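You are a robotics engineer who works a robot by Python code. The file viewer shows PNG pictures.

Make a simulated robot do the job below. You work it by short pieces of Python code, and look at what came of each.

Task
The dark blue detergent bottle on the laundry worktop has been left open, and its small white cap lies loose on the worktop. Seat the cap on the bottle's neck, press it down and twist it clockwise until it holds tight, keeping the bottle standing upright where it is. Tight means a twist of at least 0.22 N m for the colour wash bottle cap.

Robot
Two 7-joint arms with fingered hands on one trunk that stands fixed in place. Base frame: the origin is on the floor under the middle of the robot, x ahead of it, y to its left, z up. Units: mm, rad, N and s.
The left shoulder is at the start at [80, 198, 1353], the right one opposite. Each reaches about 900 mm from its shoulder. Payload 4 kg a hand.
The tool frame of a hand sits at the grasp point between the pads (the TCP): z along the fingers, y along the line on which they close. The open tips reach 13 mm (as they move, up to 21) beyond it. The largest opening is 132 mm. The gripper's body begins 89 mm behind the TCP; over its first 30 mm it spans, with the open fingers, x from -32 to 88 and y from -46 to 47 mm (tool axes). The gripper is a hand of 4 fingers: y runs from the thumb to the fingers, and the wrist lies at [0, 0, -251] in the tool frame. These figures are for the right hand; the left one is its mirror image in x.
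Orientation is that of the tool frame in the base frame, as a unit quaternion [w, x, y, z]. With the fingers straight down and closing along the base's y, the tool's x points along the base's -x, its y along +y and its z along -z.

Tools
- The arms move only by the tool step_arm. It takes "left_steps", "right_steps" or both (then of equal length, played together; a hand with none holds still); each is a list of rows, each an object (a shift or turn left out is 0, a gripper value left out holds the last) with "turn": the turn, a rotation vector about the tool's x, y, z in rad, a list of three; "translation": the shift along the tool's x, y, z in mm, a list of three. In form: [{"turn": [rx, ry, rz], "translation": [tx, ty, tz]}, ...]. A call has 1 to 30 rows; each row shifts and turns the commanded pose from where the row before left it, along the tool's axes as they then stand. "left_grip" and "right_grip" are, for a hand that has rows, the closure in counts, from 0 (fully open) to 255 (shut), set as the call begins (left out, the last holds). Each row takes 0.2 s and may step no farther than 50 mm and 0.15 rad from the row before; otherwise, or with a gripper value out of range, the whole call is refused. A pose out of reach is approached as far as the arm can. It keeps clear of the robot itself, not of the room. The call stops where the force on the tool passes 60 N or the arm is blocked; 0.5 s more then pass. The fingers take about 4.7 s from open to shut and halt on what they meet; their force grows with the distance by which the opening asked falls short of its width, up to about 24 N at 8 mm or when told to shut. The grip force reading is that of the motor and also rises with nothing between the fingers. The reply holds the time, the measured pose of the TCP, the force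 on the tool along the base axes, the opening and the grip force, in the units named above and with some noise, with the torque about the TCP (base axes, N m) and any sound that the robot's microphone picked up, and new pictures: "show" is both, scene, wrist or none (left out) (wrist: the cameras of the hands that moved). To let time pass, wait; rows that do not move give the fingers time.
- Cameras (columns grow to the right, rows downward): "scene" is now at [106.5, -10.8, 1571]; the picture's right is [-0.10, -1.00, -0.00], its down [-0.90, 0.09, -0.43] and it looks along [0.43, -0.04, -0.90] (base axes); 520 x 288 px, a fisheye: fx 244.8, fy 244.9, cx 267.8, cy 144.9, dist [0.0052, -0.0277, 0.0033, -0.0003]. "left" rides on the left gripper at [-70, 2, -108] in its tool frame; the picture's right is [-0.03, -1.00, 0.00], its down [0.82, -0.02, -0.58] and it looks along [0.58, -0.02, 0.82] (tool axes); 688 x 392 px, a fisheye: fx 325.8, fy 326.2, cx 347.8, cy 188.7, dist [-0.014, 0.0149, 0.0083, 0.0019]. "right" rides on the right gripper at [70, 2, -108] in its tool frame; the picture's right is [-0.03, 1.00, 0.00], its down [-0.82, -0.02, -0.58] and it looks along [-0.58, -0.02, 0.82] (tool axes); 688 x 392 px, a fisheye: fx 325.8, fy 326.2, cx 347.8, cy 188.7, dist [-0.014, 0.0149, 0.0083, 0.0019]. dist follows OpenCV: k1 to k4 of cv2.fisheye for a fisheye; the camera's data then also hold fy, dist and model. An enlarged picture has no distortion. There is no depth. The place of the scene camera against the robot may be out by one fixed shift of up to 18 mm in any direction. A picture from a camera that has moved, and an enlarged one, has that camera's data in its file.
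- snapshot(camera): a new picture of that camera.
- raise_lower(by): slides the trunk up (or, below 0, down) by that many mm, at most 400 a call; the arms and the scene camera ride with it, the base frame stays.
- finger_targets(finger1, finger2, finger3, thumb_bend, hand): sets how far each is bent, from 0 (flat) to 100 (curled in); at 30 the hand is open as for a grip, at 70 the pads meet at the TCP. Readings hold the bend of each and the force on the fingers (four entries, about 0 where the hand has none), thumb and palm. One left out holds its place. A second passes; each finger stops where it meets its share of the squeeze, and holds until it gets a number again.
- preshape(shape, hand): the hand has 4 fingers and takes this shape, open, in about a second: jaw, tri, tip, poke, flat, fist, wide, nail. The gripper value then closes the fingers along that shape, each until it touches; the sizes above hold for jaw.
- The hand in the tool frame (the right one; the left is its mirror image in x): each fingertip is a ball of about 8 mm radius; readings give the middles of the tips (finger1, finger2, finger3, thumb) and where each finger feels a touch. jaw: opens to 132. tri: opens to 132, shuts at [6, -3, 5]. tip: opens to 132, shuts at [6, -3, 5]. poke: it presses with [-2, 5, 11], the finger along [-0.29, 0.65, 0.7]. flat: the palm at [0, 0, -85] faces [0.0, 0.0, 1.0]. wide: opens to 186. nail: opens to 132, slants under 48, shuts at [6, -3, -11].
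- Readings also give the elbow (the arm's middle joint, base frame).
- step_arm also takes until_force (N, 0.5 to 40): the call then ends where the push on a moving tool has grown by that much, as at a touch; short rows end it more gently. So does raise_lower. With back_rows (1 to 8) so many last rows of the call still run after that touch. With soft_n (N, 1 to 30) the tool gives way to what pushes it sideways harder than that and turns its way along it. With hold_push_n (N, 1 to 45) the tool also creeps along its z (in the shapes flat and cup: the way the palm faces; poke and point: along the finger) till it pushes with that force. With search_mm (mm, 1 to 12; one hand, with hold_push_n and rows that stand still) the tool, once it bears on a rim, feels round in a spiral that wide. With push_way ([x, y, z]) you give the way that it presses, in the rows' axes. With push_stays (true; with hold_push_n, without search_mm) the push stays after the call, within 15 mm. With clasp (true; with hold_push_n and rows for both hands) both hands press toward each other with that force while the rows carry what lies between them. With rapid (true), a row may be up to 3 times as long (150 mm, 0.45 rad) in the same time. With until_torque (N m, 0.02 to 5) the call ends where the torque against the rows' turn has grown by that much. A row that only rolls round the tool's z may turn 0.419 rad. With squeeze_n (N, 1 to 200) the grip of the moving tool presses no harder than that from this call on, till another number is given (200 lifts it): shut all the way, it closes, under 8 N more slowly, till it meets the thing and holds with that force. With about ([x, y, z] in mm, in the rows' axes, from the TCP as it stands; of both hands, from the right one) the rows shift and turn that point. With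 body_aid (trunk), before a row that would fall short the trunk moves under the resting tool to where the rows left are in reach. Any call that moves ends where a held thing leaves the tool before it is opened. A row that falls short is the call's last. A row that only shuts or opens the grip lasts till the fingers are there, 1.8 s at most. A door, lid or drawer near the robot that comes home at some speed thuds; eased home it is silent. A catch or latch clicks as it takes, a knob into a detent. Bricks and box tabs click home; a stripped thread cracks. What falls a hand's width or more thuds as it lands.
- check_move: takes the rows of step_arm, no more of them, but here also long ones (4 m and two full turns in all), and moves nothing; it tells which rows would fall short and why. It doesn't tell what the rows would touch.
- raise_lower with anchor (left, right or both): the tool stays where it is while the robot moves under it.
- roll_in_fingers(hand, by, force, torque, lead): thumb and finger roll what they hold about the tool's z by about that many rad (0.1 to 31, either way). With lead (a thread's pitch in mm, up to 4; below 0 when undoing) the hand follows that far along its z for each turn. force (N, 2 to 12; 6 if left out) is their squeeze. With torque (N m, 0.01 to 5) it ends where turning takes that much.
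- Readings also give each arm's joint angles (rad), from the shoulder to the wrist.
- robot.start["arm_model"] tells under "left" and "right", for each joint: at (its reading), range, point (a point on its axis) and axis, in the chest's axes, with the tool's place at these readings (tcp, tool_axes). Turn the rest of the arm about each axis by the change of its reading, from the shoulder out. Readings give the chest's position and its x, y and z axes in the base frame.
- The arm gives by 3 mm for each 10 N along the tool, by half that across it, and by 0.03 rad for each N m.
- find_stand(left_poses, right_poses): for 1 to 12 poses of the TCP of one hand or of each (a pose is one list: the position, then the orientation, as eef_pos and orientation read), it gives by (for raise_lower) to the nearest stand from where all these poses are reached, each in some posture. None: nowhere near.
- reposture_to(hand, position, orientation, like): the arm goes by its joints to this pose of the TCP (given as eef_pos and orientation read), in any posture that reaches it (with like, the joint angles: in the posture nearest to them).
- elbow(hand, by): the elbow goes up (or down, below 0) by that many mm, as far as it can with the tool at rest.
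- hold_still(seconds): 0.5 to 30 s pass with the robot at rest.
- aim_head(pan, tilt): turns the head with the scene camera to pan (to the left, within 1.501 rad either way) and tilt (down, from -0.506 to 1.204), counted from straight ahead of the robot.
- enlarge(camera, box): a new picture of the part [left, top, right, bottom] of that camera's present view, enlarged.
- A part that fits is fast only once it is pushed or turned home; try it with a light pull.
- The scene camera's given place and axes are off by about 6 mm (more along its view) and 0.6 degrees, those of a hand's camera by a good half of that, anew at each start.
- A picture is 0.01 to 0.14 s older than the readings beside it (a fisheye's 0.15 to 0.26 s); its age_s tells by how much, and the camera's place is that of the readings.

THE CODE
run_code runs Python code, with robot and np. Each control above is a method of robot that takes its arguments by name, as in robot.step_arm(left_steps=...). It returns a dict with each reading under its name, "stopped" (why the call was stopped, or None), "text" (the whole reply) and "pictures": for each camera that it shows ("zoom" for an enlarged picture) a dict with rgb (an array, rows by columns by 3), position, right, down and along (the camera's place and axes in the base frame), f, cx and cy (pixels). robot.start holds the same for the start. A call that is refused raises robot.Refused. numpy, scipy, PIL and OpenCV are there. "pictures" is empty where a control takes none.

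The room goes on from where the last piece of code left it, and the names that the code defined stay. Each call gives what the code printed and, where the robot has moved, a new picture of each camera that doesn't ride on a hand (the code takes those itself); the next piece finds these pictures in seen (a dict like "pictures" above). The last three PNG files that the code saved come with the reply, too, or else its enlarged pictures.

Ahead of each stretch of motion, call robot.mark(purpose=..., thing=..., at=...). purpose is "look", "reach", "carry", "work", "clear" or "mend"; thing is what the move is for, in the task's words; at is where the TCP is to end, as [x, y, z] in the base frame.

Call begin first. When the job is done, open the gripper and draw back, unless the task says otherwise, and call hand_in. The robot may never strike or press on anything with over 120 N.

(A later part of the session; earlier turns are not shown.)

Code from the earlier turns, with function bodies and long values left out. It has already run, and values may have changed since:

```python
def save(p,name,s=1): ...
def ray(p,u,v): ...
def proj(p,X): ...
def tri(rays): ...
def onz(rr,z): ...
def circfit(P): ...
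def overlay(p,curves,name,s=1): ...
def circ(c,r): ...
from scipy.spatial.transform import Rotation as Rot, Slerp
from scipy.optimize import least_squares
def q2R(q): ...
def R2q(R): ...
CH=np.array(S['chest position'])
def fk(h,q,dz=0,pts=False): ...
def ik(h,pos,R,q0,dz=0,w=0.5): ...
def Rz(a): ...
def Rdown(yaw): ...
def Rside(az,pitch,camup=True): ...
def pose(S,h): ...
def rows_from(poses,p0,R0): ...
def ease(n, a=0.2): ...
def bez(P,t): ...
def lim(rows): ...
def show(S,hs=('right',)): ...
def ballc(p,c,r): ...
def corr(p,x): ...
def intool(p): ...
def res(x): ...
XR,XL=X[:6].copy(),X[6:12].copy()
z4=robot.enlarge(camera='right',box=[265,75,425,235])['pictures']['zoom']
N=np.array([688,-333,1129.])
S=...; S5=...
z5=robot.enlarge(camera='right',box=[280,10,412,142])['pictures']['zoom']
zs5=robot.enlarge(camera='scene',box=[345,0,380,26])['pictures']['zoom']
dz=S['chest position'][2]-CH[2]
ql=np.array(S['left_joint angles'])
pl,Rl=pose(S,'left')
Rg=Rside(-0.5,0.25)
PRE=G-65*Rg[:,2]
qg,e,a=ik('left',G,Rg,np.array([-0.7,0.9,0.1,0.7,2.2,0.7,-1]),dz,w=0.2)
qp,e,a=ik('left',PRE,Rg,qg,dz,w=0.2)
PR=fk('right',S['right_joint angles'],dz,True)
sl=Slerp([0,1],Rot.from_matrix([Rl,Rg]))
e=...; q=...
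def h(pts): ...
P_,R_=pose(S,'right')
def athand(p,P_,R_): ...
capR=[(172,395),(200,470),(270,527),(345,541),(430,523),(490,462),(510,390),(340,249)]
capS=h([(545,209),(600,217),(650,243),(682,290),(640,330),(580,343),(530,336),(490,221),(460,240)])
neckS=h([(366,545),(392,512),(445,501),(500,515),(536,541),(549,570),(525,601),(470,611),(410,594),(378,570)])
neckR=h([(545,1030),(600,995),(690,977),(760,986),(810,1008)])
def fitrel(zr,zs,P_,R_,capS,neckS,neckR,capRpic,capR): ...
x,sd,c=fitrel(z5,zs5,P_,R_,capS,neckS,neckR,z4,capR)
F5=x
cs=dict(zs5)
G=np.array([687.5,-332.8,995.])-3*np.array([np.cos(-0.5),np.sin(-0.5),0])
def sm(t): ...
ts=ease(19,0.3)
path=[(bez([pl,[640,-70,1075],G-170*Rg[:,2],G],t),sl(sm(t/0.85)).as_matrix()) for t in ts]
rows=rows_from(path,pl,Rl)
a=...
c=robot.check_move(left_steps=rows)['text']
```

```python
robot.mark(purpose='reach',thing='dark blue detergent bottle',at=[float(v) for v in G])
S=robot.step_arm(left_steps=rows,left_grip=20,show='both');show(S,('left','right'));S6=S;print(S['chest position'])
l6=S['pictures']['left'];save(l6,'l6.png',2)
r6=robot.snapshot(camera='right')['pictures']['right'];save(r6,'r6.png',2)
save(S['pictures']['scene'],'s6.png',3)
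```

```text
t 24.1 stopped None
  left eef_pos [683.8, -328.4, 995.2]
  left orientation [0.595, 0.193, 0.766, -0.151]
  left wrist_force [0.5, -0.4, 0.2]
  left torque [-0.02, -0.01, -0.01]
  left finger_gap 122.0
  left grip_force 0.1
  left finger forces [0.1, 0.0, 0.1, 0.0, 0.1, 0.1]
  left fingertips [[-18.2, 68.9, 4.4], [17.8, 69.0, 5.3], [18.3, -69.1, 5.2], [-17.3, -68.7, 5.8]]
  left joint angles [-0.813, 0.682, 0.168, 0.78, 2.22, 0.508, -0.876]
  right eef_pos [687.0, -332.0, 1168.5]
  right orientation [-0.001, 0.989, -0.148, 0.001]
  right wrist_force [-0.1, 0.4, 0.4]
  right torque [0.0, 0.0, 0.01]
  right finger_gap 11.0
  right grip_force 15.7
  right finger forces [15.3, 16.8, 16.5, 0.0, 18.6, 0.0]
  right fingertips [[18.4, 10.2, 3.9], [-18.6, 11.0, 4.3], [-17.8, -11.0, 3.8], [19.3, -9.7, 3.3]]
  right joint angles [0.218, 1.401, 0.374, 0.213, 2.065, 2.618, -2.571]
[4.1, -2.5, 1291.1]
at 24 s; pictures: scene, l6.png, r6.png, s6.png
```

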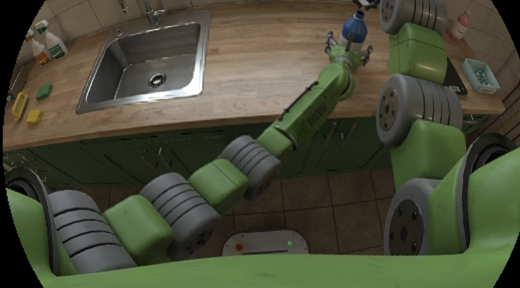

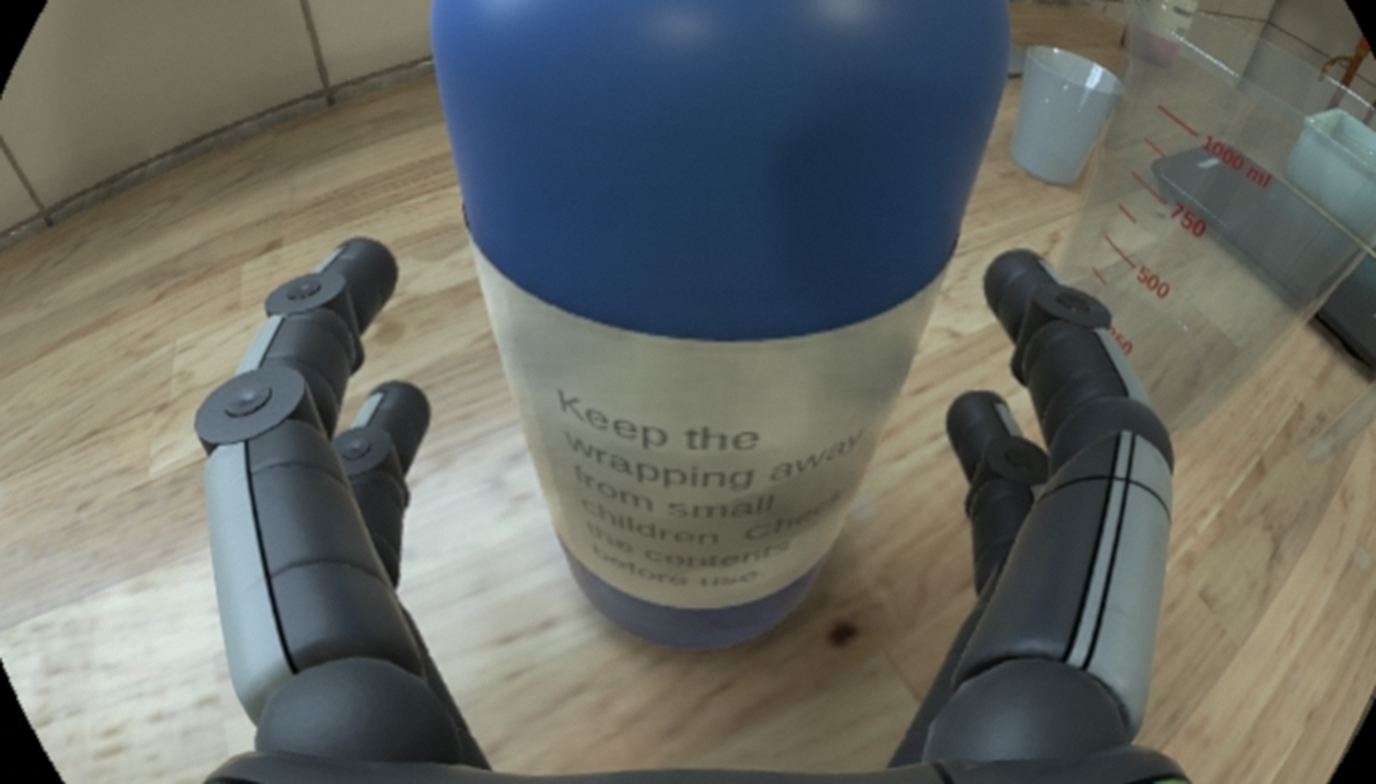

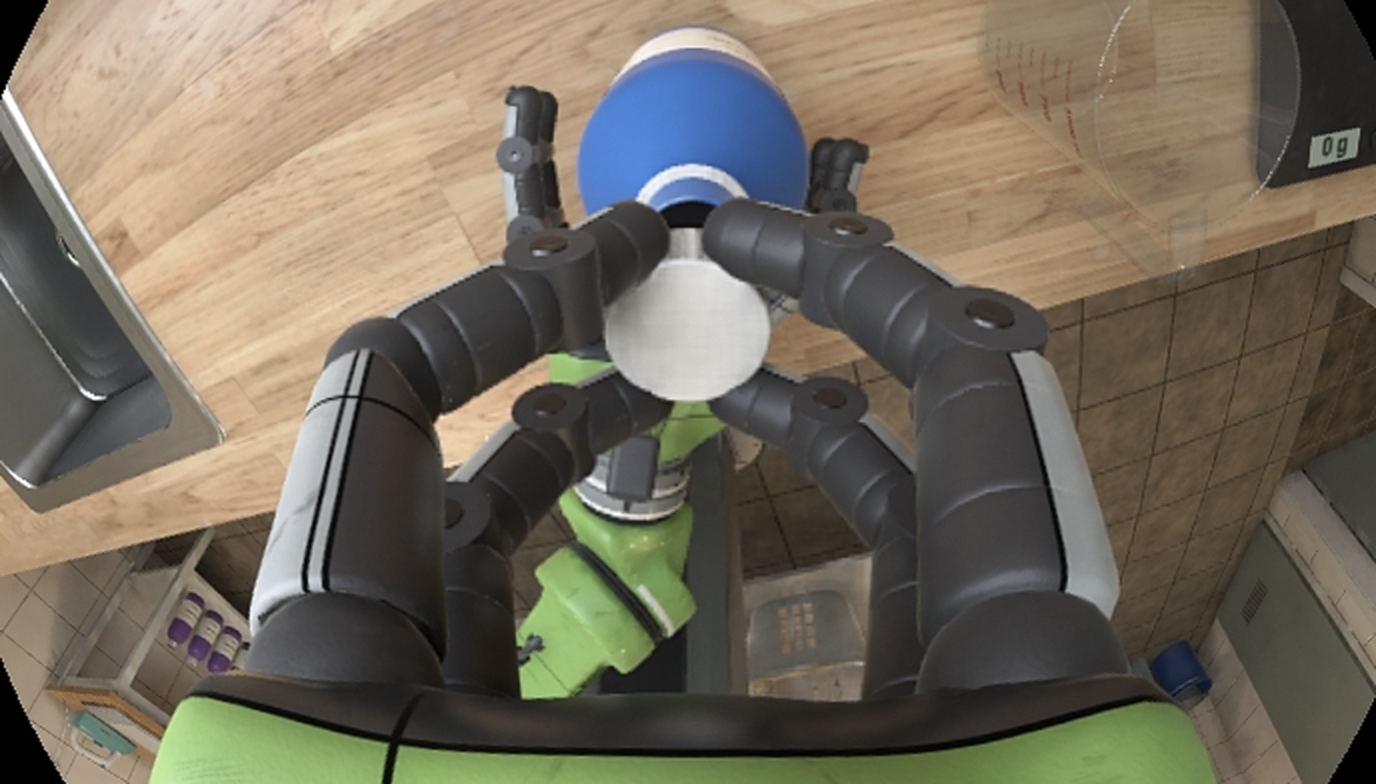

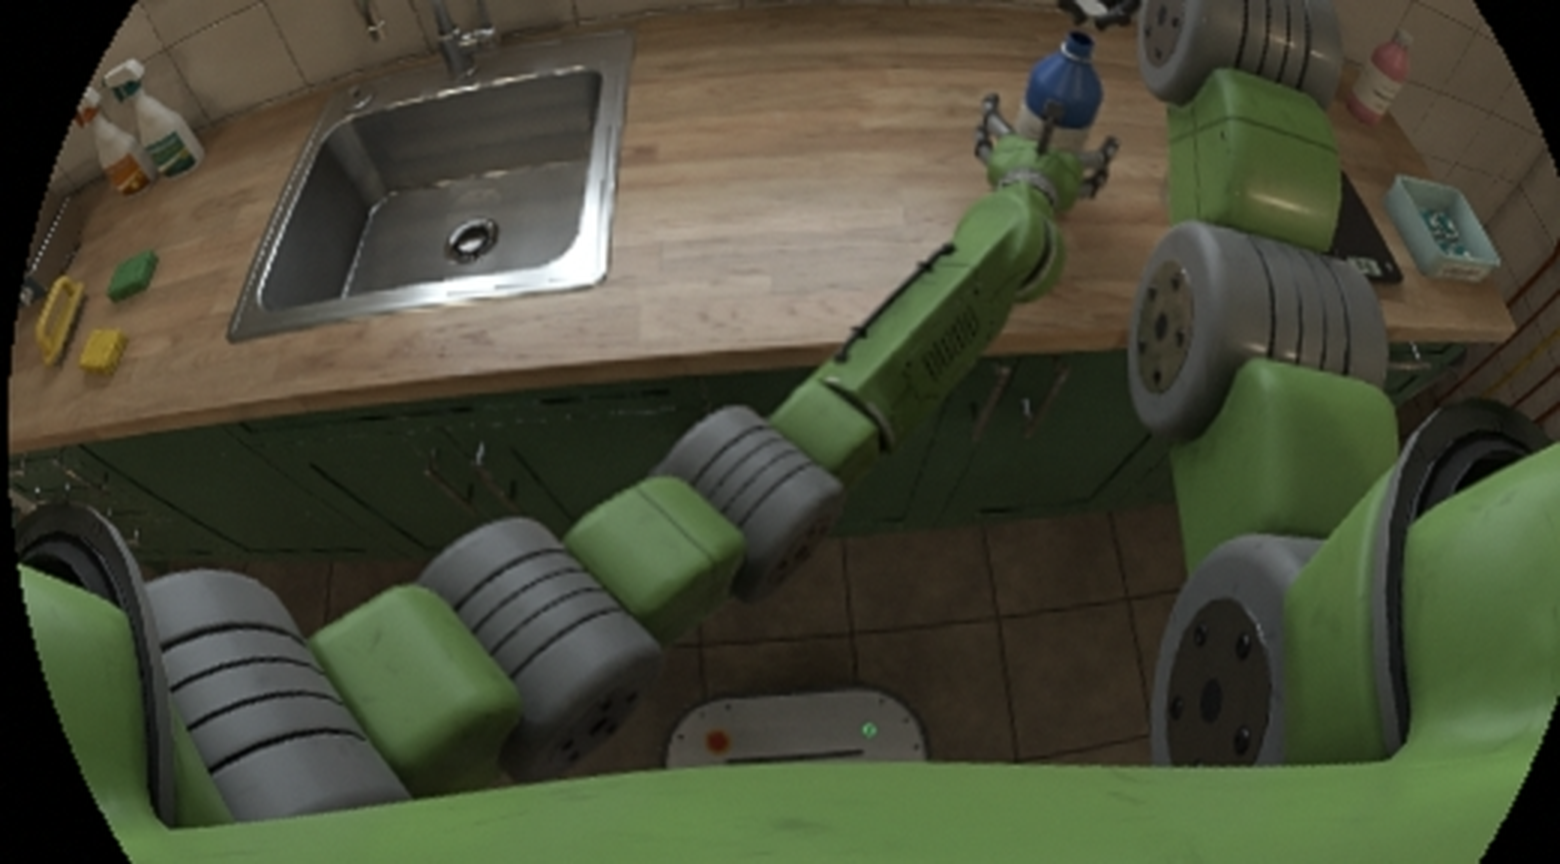

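```python
robot.mark(purpose='reach',thing='dark blue detergent bottle',at=[683,-332,995])
S=robot.step_arm(left_steps=[{'translation':[0,-1.85,0.5]},{'translation':[0,-1.85,0.5]}]+[{'translation':[0,0,0]}]*7,left_grip=255,squeeze_n=18,show='both');show(S,('left','right'));S7=S
print([l for l in S['text'].split('\n') if 'touch' in l or 'hold' in l or 'sound' in l or 'allow' in l])
l7=S['pictures']['left'];save(l7,'l7.png',2)
z7=robot.enlarge(camera='right',box=[280,10,412,142])['pictures']['zoom'];save(z7,'z7.png',2)
zs7=robot.enlarge(camera='scene',box=[345,0,380,26])['pictures']['zoom'];save(zs7,'zs7.png',2)
```

```text
t 26.4 stopped None
  left eef_pos [685.3, -332.9, 994.9]
  left orientation [0.595, 0.193, 0.766, -0.151]
  left wrist_force [-0.4, -0.8, 0.1]
  left torque [-0.02, 0.02, 0.02]
  left finger_gap 77.9
  left grip_force 0.1
  left finger forces [0.2, 0.1, 0.8, 0.0, 0.1, 0.0]
  left fingertips [[-18.5, 45.7, 5.6], [18.1, 45.5, 5.2], [18.3, -44.7, 5.1], [-17.7, -45.4, 5.5]]
  left joint angles [-0.819, 0.7, 0.152, 0.77, 2.196, 0.504, -0.848]
  right eef_pos [687.2, -332.0, 1168.2]
  right orientation [-0.001, 0.989, -0.148, 0.0]
  right wrist_force [0.6, 0.1, -0.7]
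  right torque [0.01, 0.01, 0.03]
  right finger_gap 11.0
  right grip_force 15.7
  right finger forces [15.3, 16.8, 16.7, 0.0, 18.6, 0.1]
  right fingertips [[18.4, 10.2, 3.9], [-18.6, 11.0, 4.3], [-17.8, -11.0, 3.8], [19.3, -9.7, 3.3]]
  right joint angles [0.218, 1.4, 0.374, 0.213, 2.065, 2.618, -2.571]
['left_touch: [-, -, [18.3, -38.1, 5.1], -]', 'right_touch: [[14.7, 8.5, 4.6], [-14.7, 8.0, 3.3], [-14.4, -7.6, 3.8], [15.6, -7.7, 4.4]]', "left joints allow a turn about the tool's z of: [2.793, -3.84]"]
at 26 s; pictures: scene, l7.png, z7.png, zs7.png
```

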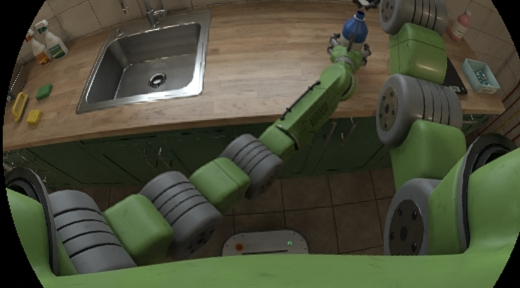

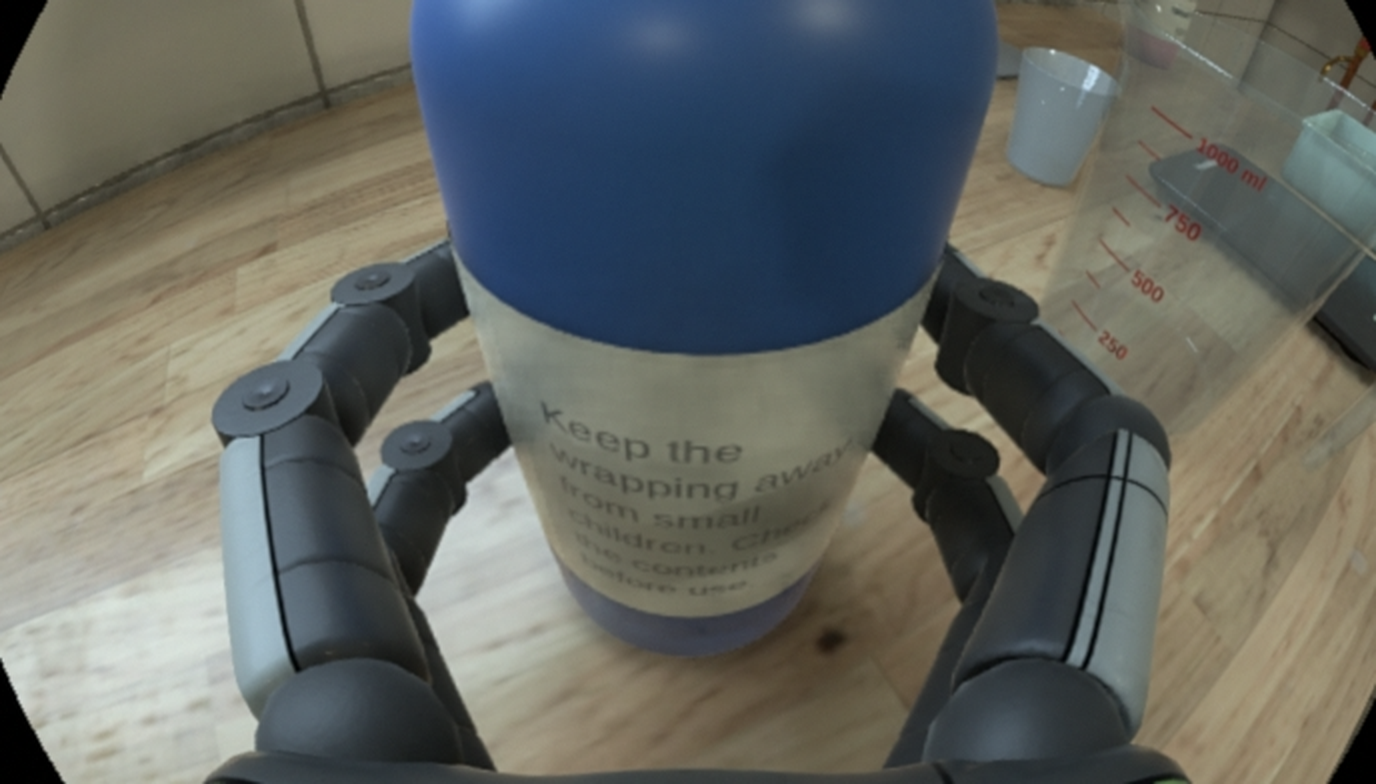

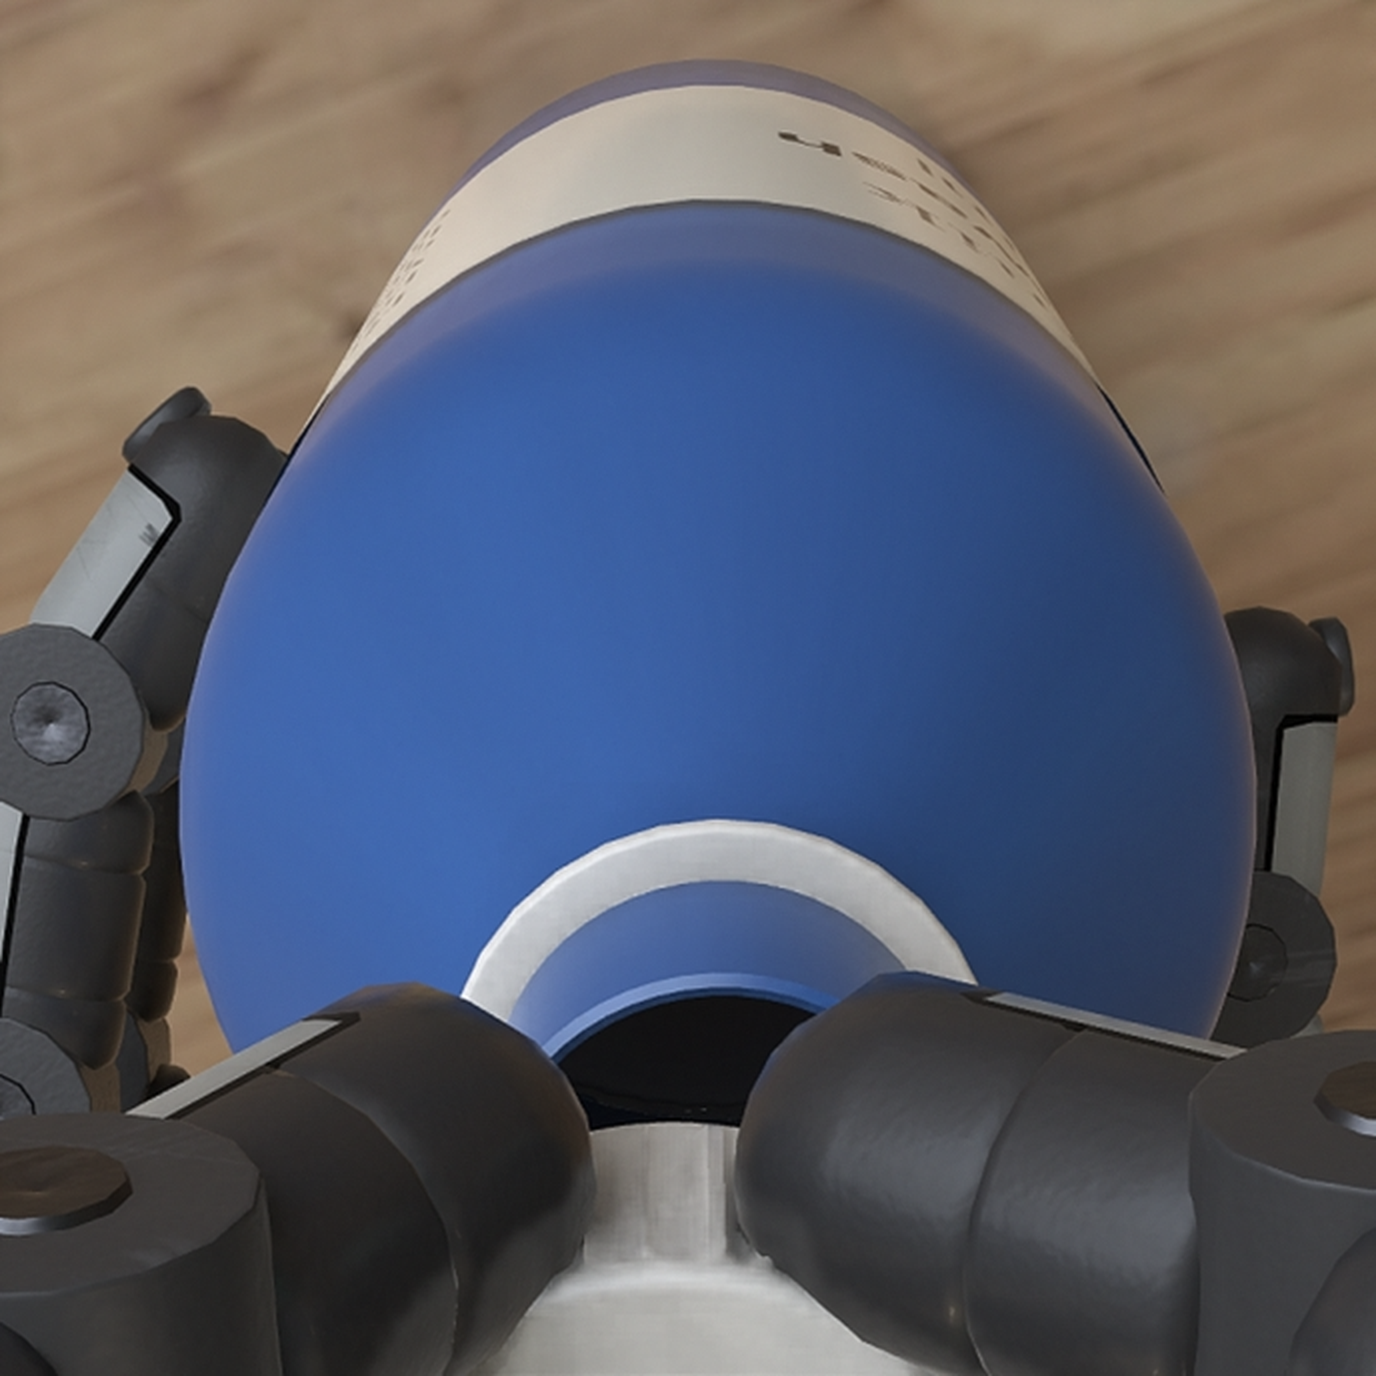

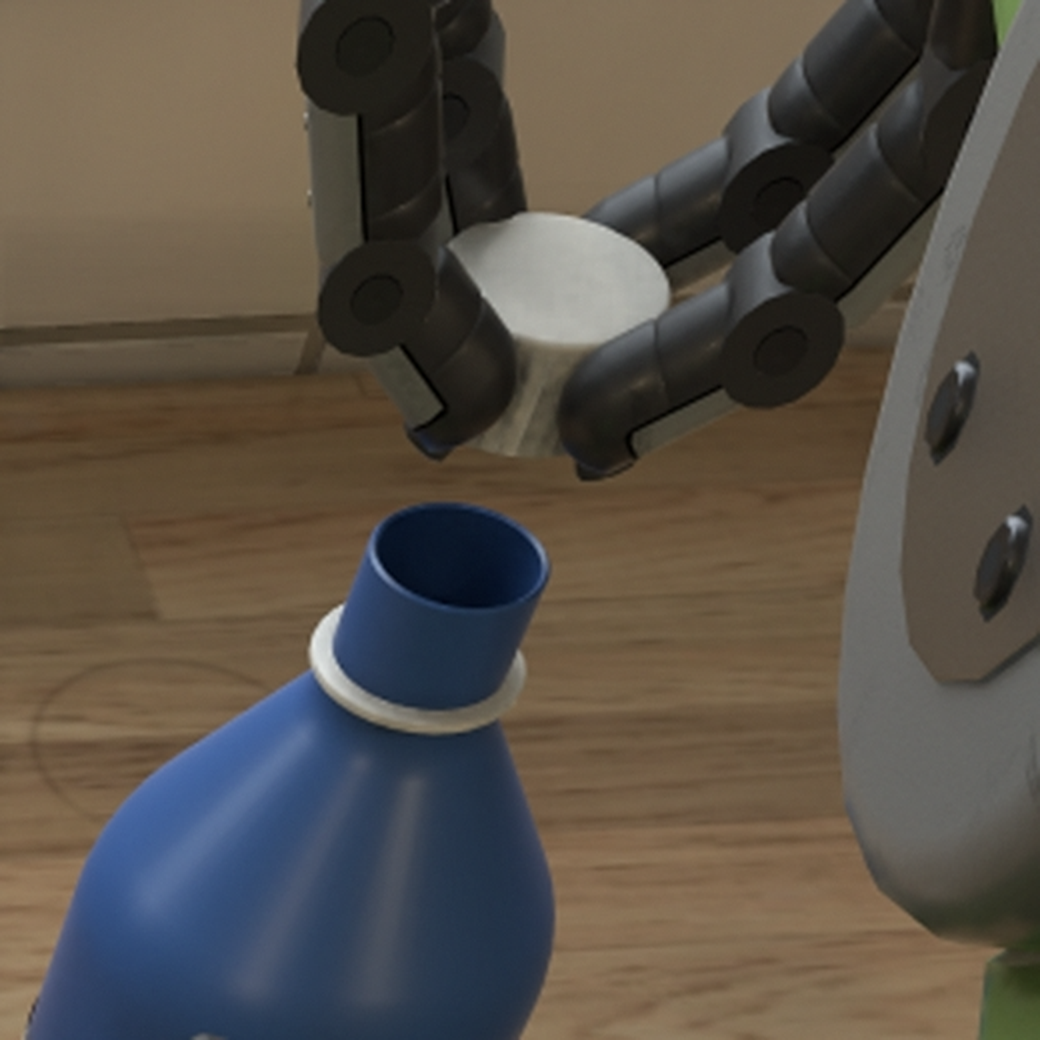

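```python
S=robot.hold_still(seconds=0.5);show(S,('left','right'));S8=S
print([l for l in S['text'].split('\n') if 'touch' in l or 'mean' in l or 'sound' in l or 'allow' in l])
z8=robot.enlarge(camera='right',box=[280,10,412,142])['pictures']['zoom'];save(z8,'z8.png',2)
z8c=robot.enlarge(camera='right',box=[265,75,425,235])['pictures']['zoom'];save(z8c,'z8c.png')
zs8=robot.enlarge(camera='scene',box=[345,0,380,26])['pictures']['zoom'];save(zs8,'zs8.png',2)
l8=robot.snapshot(camera='left')['pictures']['left']
```

```text
t 26.9 stopped None
  left eef_pos [685.1, -333.3, 995.0]
  left orientation [0.595, 0.194, 0.765, -0.151]
  left wrist_force [-0.2, -0.2, 0.3]
  left torque [0.01, 0.02, 0.01]
  left finger_gap 74.1
  left grip_force 17.9
  left finger forces [2.4, 2.2, 2.6, 0.1, 2.5, 0.0]
  left fingertips [[-18.9, 45.1, 4.9], [18.2, 44.9, 4.2], [18.2, -43.4, 5.1], [-18.0, -44.1, 5.8]]
  left joint angles [-0.819, 0.7, 0.152, 0.77, 2.196, 0.504, -0.848]
  right eef_pos [687.1, -332.2, 1168.2]
  right orientation [-0.001, 0.989, -0.148, 0.0]
  right wrist_force [-0.3, -0.5, -0.3]
  right torque [0.0, -0.01, 0.0]
  right finger_gap 11.0
  right grip_force 16.1
  right finger forces [15.3, 16.8, 16.5, 0.0, 18.6, 0.1]
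  right fingertips [[18.4, 10.2, 3.9], [-18.6, 11.0, 4.3], [-17.8, -11.0, 3.8], [19.3, -9.7, 3.3]]
  right joint angles [0.216, 1.4, 0.374, 0.213, 2.063, 2.616, -2.571]
['left_mean force: [0.0, -0.96, -0.15]', 'left_touch: [[-17.7, 38.5, 5.5], [18.7, 39.3, 4.6], [18.2, -37.7, 6.3], [-18.4, -37.7, 6.0]]', 'right_mean force: [0.41, -0.03, -0.39]', 'right_touch: [[13.8, 7.6, 4.1], [-14.0, 8.0, 4.6], [-13.6, -7.5, 3.7], [15.7, -8.1, 3.9]]']
at 27 s; pictures: scene, z8.png, z8c.png, zs8.png
```

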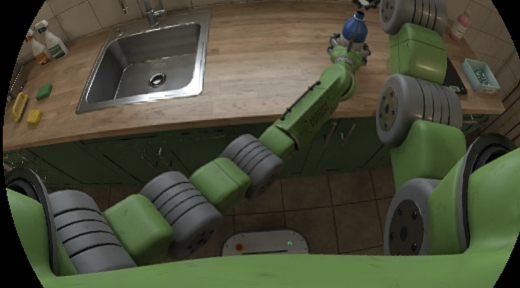

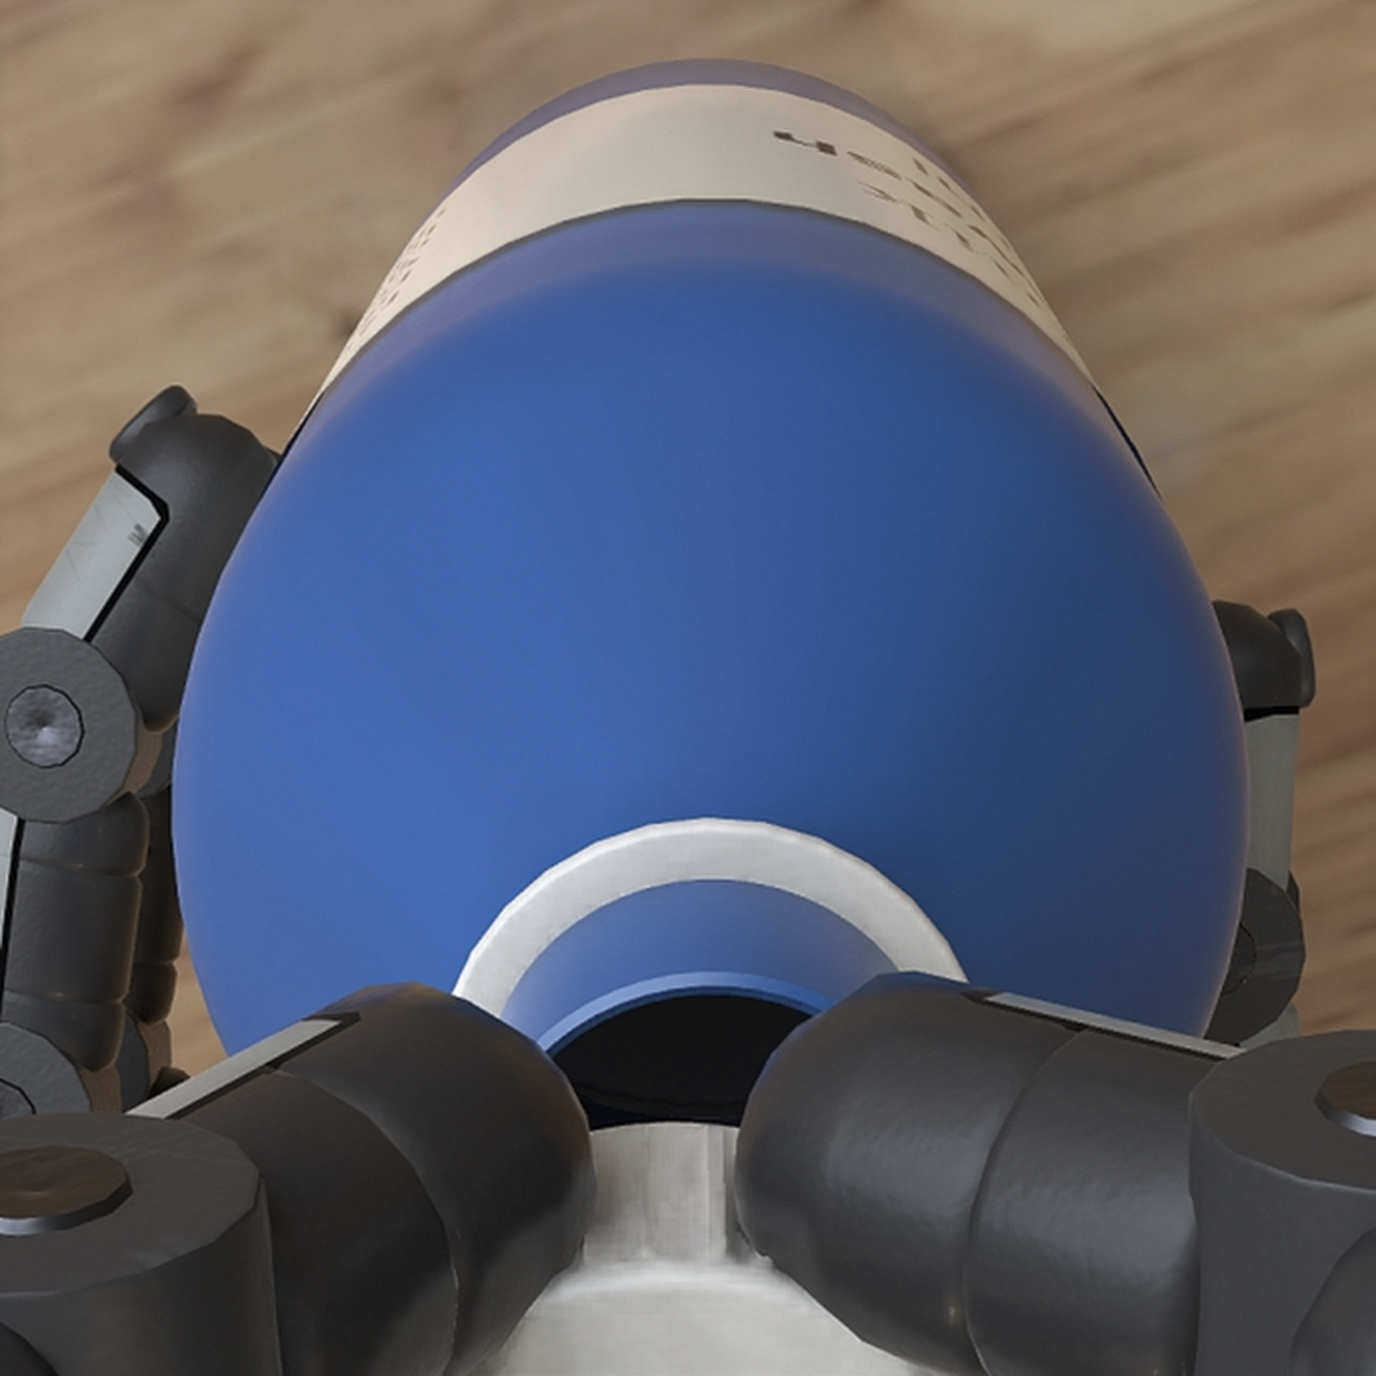

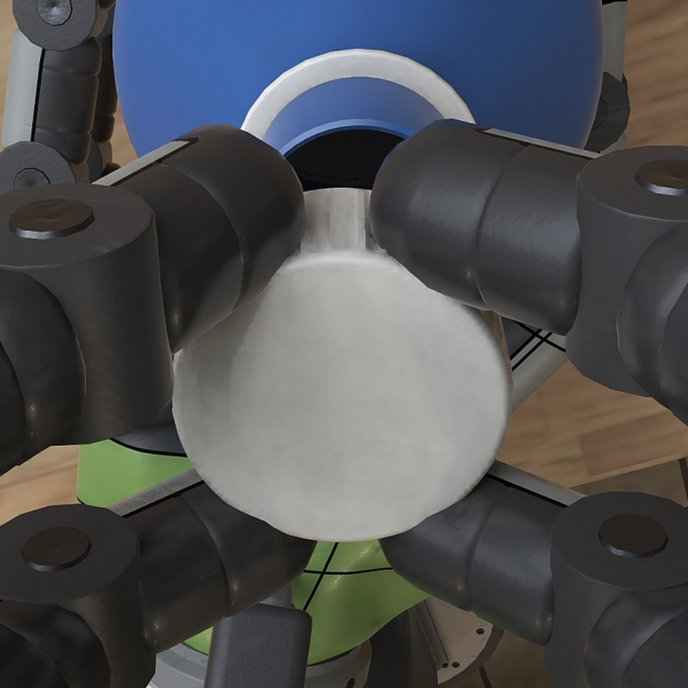

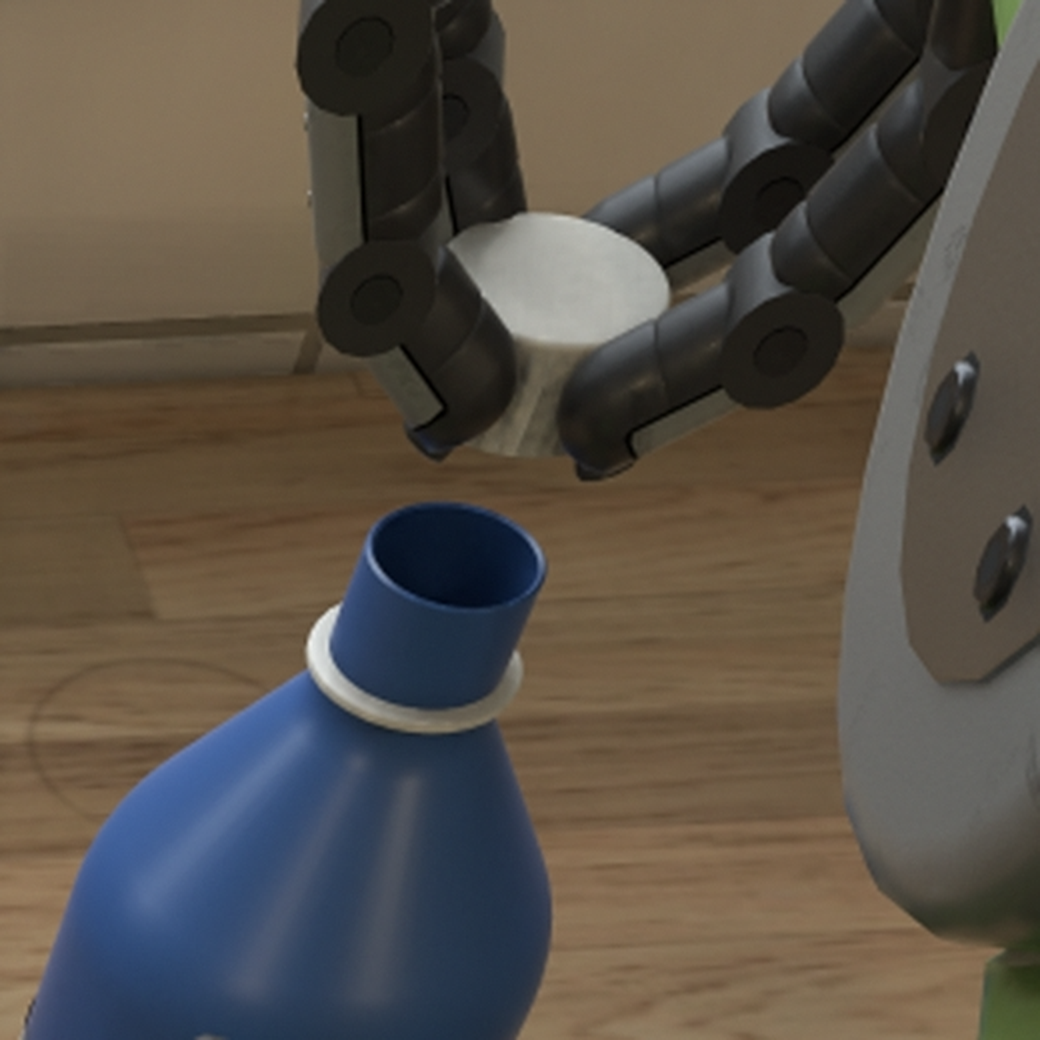

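```python
robot.mark(purpose='carry',thing='small white cap',at=[687,-334,1135])
rows=[{'translation':[0.15,0.9,7]},{'translation':[0.15,0.9,8]},{'translation':[0,0,5]}]
S=robot.step_arm(right_steps=rows);show(S,('left','right'));S9=S
z9=robot.enlarge(camera='right',box=[280,20,412,152])['pictures']['zoom']
zs9=robot.enlarge(camera='scene',box=[345,0,380,26])['pictures']['zoom']
P_,R_=pose(S,'right');P5,R5=pose(S5,'right');Ct=R5.T@(F5[:3]-P5);print(Ct)
C=P_+R_@Ct
overlay(athand(z9,P_,R_),[circ(C,F5[10]),circ(C-[0,0,15.5],F5[10]),circ(C-[0,0,20.8+16],F5[6]),circ(C-[0,0,20.8+16.5],17.3),circ([C[0],C[1],915],39),circ([C[0],C[1],1067],39)],'o2.png',2)
save(zs9,'zs9.png',2)
```

```text
t 28.0 stopped None
  left eef_pos [685.3, -333.3, 994.9]
  left orientation [0.595, 0.194, 0.765, -0.151]
  left wrist_force [0.2, -0.7, -0.6]
  left torque [0.04, 0.01, 0.02]
  left finger_gap 69.6
  left grip_force 18.4
  left finger forces [15.5, 15.5, 15.4, 0.0, 16.4, 0.1]
  left fingertips [[-18.0, 44.5, 5.1], [17.4, 43.9, 4.2], [17.4, -42.2, 4.5], [-19.0, -43.0, 5.2]]
  left joint angles [-0.819, 0.7, 0.152, 0.768, 2.196, 0.504, -0.848]
  right eef_pos [687.2, -334.7, 1149.0]
  right orientation [-0.001, 0.989, -0.148, 0.001]
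  right wrist_force [0.4, 1.2, -0.6]
  right torque [-0.03, -0.02, 0.01]
  right finger_gap 11.0
  right grip_force 16.1
  right finger forces [15.3, 16.9, 16.5, 0.0, 18.6, 0.0]
  right fingertips [[18.4, 10.2, 3.9], [-18.6, 11.0, 4.3], [-17.8, -11.0, 3.8], [19.3, -9.7, 3.3]]
  right joint angles [0.22, 1.318, 0.422, 0.243, 2.072, 2.608, -2.564]
[ 0.177 -0.232 -1.419]
at 28 s; pictures: scene, o2.png, zs9.png
```

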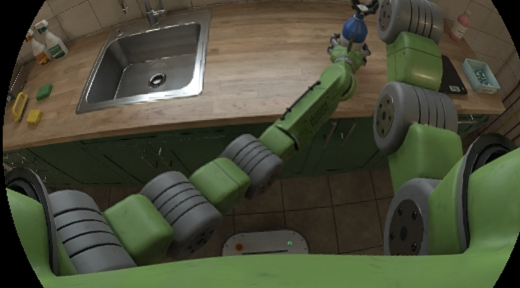

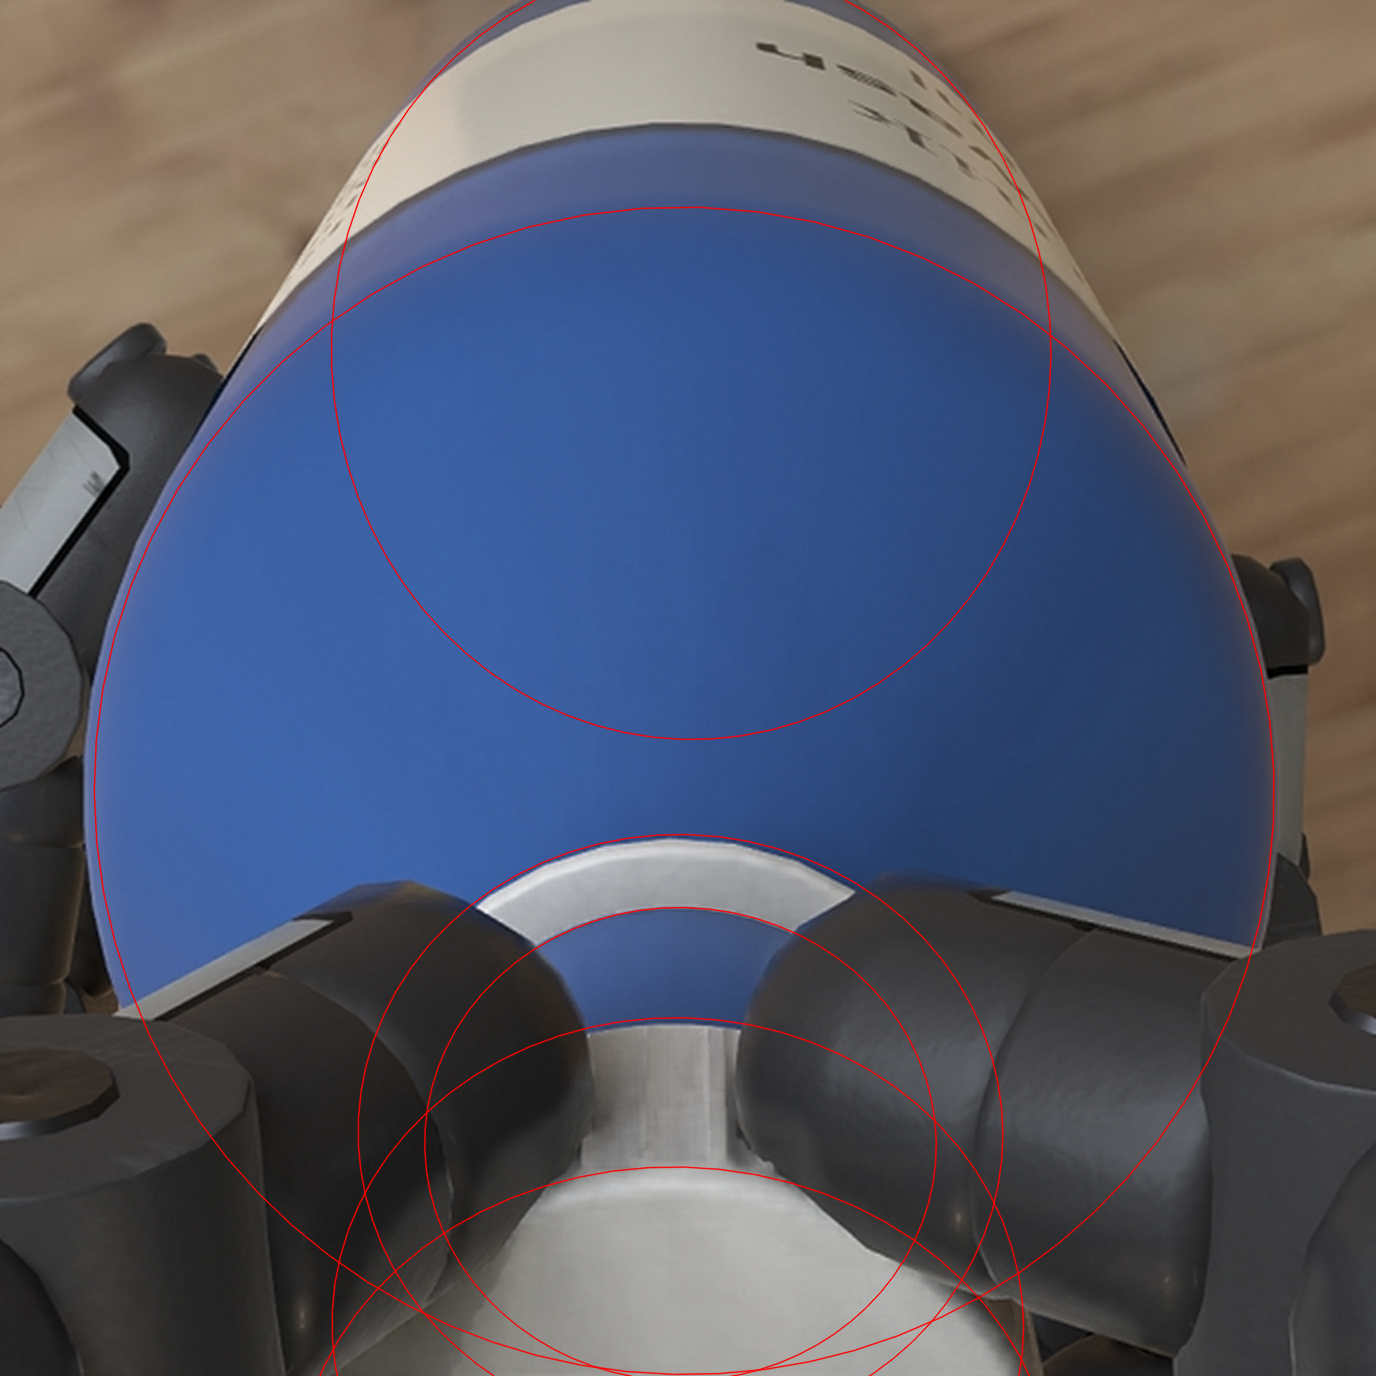

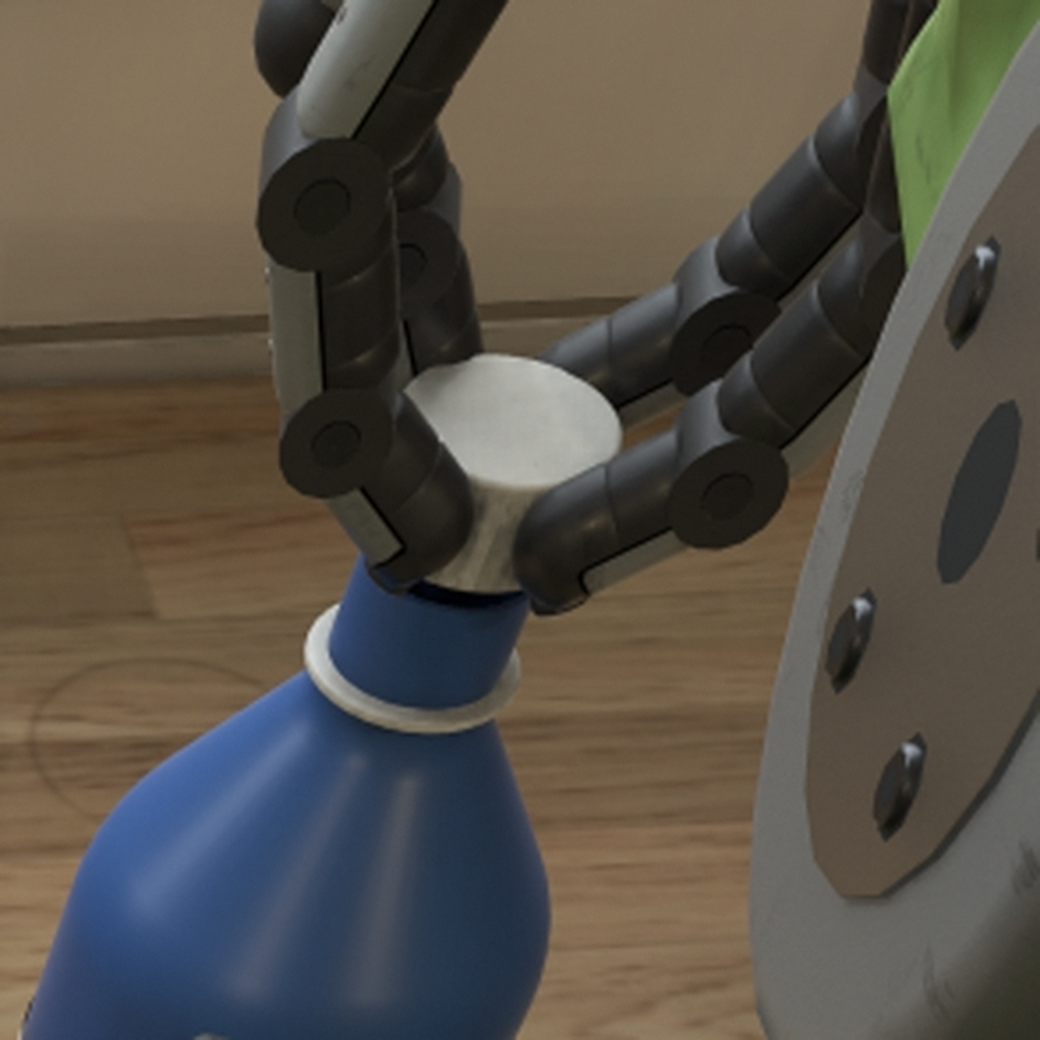

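```python
def extra(S):
    ks=('time','left_','right_','trunk','chest','head')
    print([l for l in S['text'].split('\n') if not l.startswith(ks) or 'mean' in l or 'right_touch' in l])
rows=[{'translation':[0,-0.2,2.0]}]+[{'translation':[0,0,1.3]}]*14
S=robot.step_arm(right_steps=rows,until_force=4);show(S,('left','right'));extra(S);S10=S
z10=robot.enlarge(camera='right',box=[265,55,425,215])['pictures']['zoom'];save(z10,'z10.png')
zs10=robot.enlarge(camera='scene',box=[345,0,380,26])['pictures']['zoom'];save(zs10,'zs10.png',2)
```

```text
t 31.3 stopped stopped in row 14 (right hand): the force on the tool changed by as much as was asked; the commanded pose now lies on the row's line, as far along as the tool got
  left eef_pos [685.2, -333.0, 994.9]
  left orientation [0.595, 0.194, 0.765, -0.151]
  left wrist_force [-0.3, -0.6, 0.2]
  left torque [0.03, 0.01, 0.02]
  left finger_gap 69.1
  left grip_force 17.5
  left finger forces [15.9, 15.8, 15.5, 0.1, 16.4, 0.0]
  left fingertips [[-18.0, 44.5, 5.1], [17.4, 43.9, 4.2], [17.4, -42.2, 4.5], [-19.0, -43.0, 5.2]]
  left joint angles [-0.819, 0.7, 0.152, 0.77, 2.196, 0.506, -0.848]
  right eef_pos [687.3, -334.0, 1132.4]
  right orientation [0.0, 0.989, -0.148, 0.0]
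  right wrist_force [0.9, -0.1, 1.0]
  right torque [-0.03, 0.04, 0.02]
  right finger_gap 11.7
  right grip_force 16.3
  right finger forces [16.4, 16.4, 16.6, 0.0, 17.6, 0.0]
  right fingertips [[18.4, 10.2, 3.9], [-18.6, 11.0, 4.3], [-17.8, -11.0, 3.8], [19.3, -9.7, 3.3]]
  right joint angles [0.22, 1.272, 0.431, 0.271, 2.082, 2.594, -2.553]
['right_touch: [[14.1, 8.1, 5.3], [-15.0, 8.5, 5.1], [-13.2, -8.2, 4.2], [15.0, -7.9, 2.6]]', "right joints allow a turn about the tool's z of: [5.76, -0.524]", "stopped in row 14 (right hand): the force on the tool changed by as much as was asked; the commanded pose now lies on the row's line, as far along as the tool got"]
at 31 s; pictures: scene, z10.png, zs10.png
```

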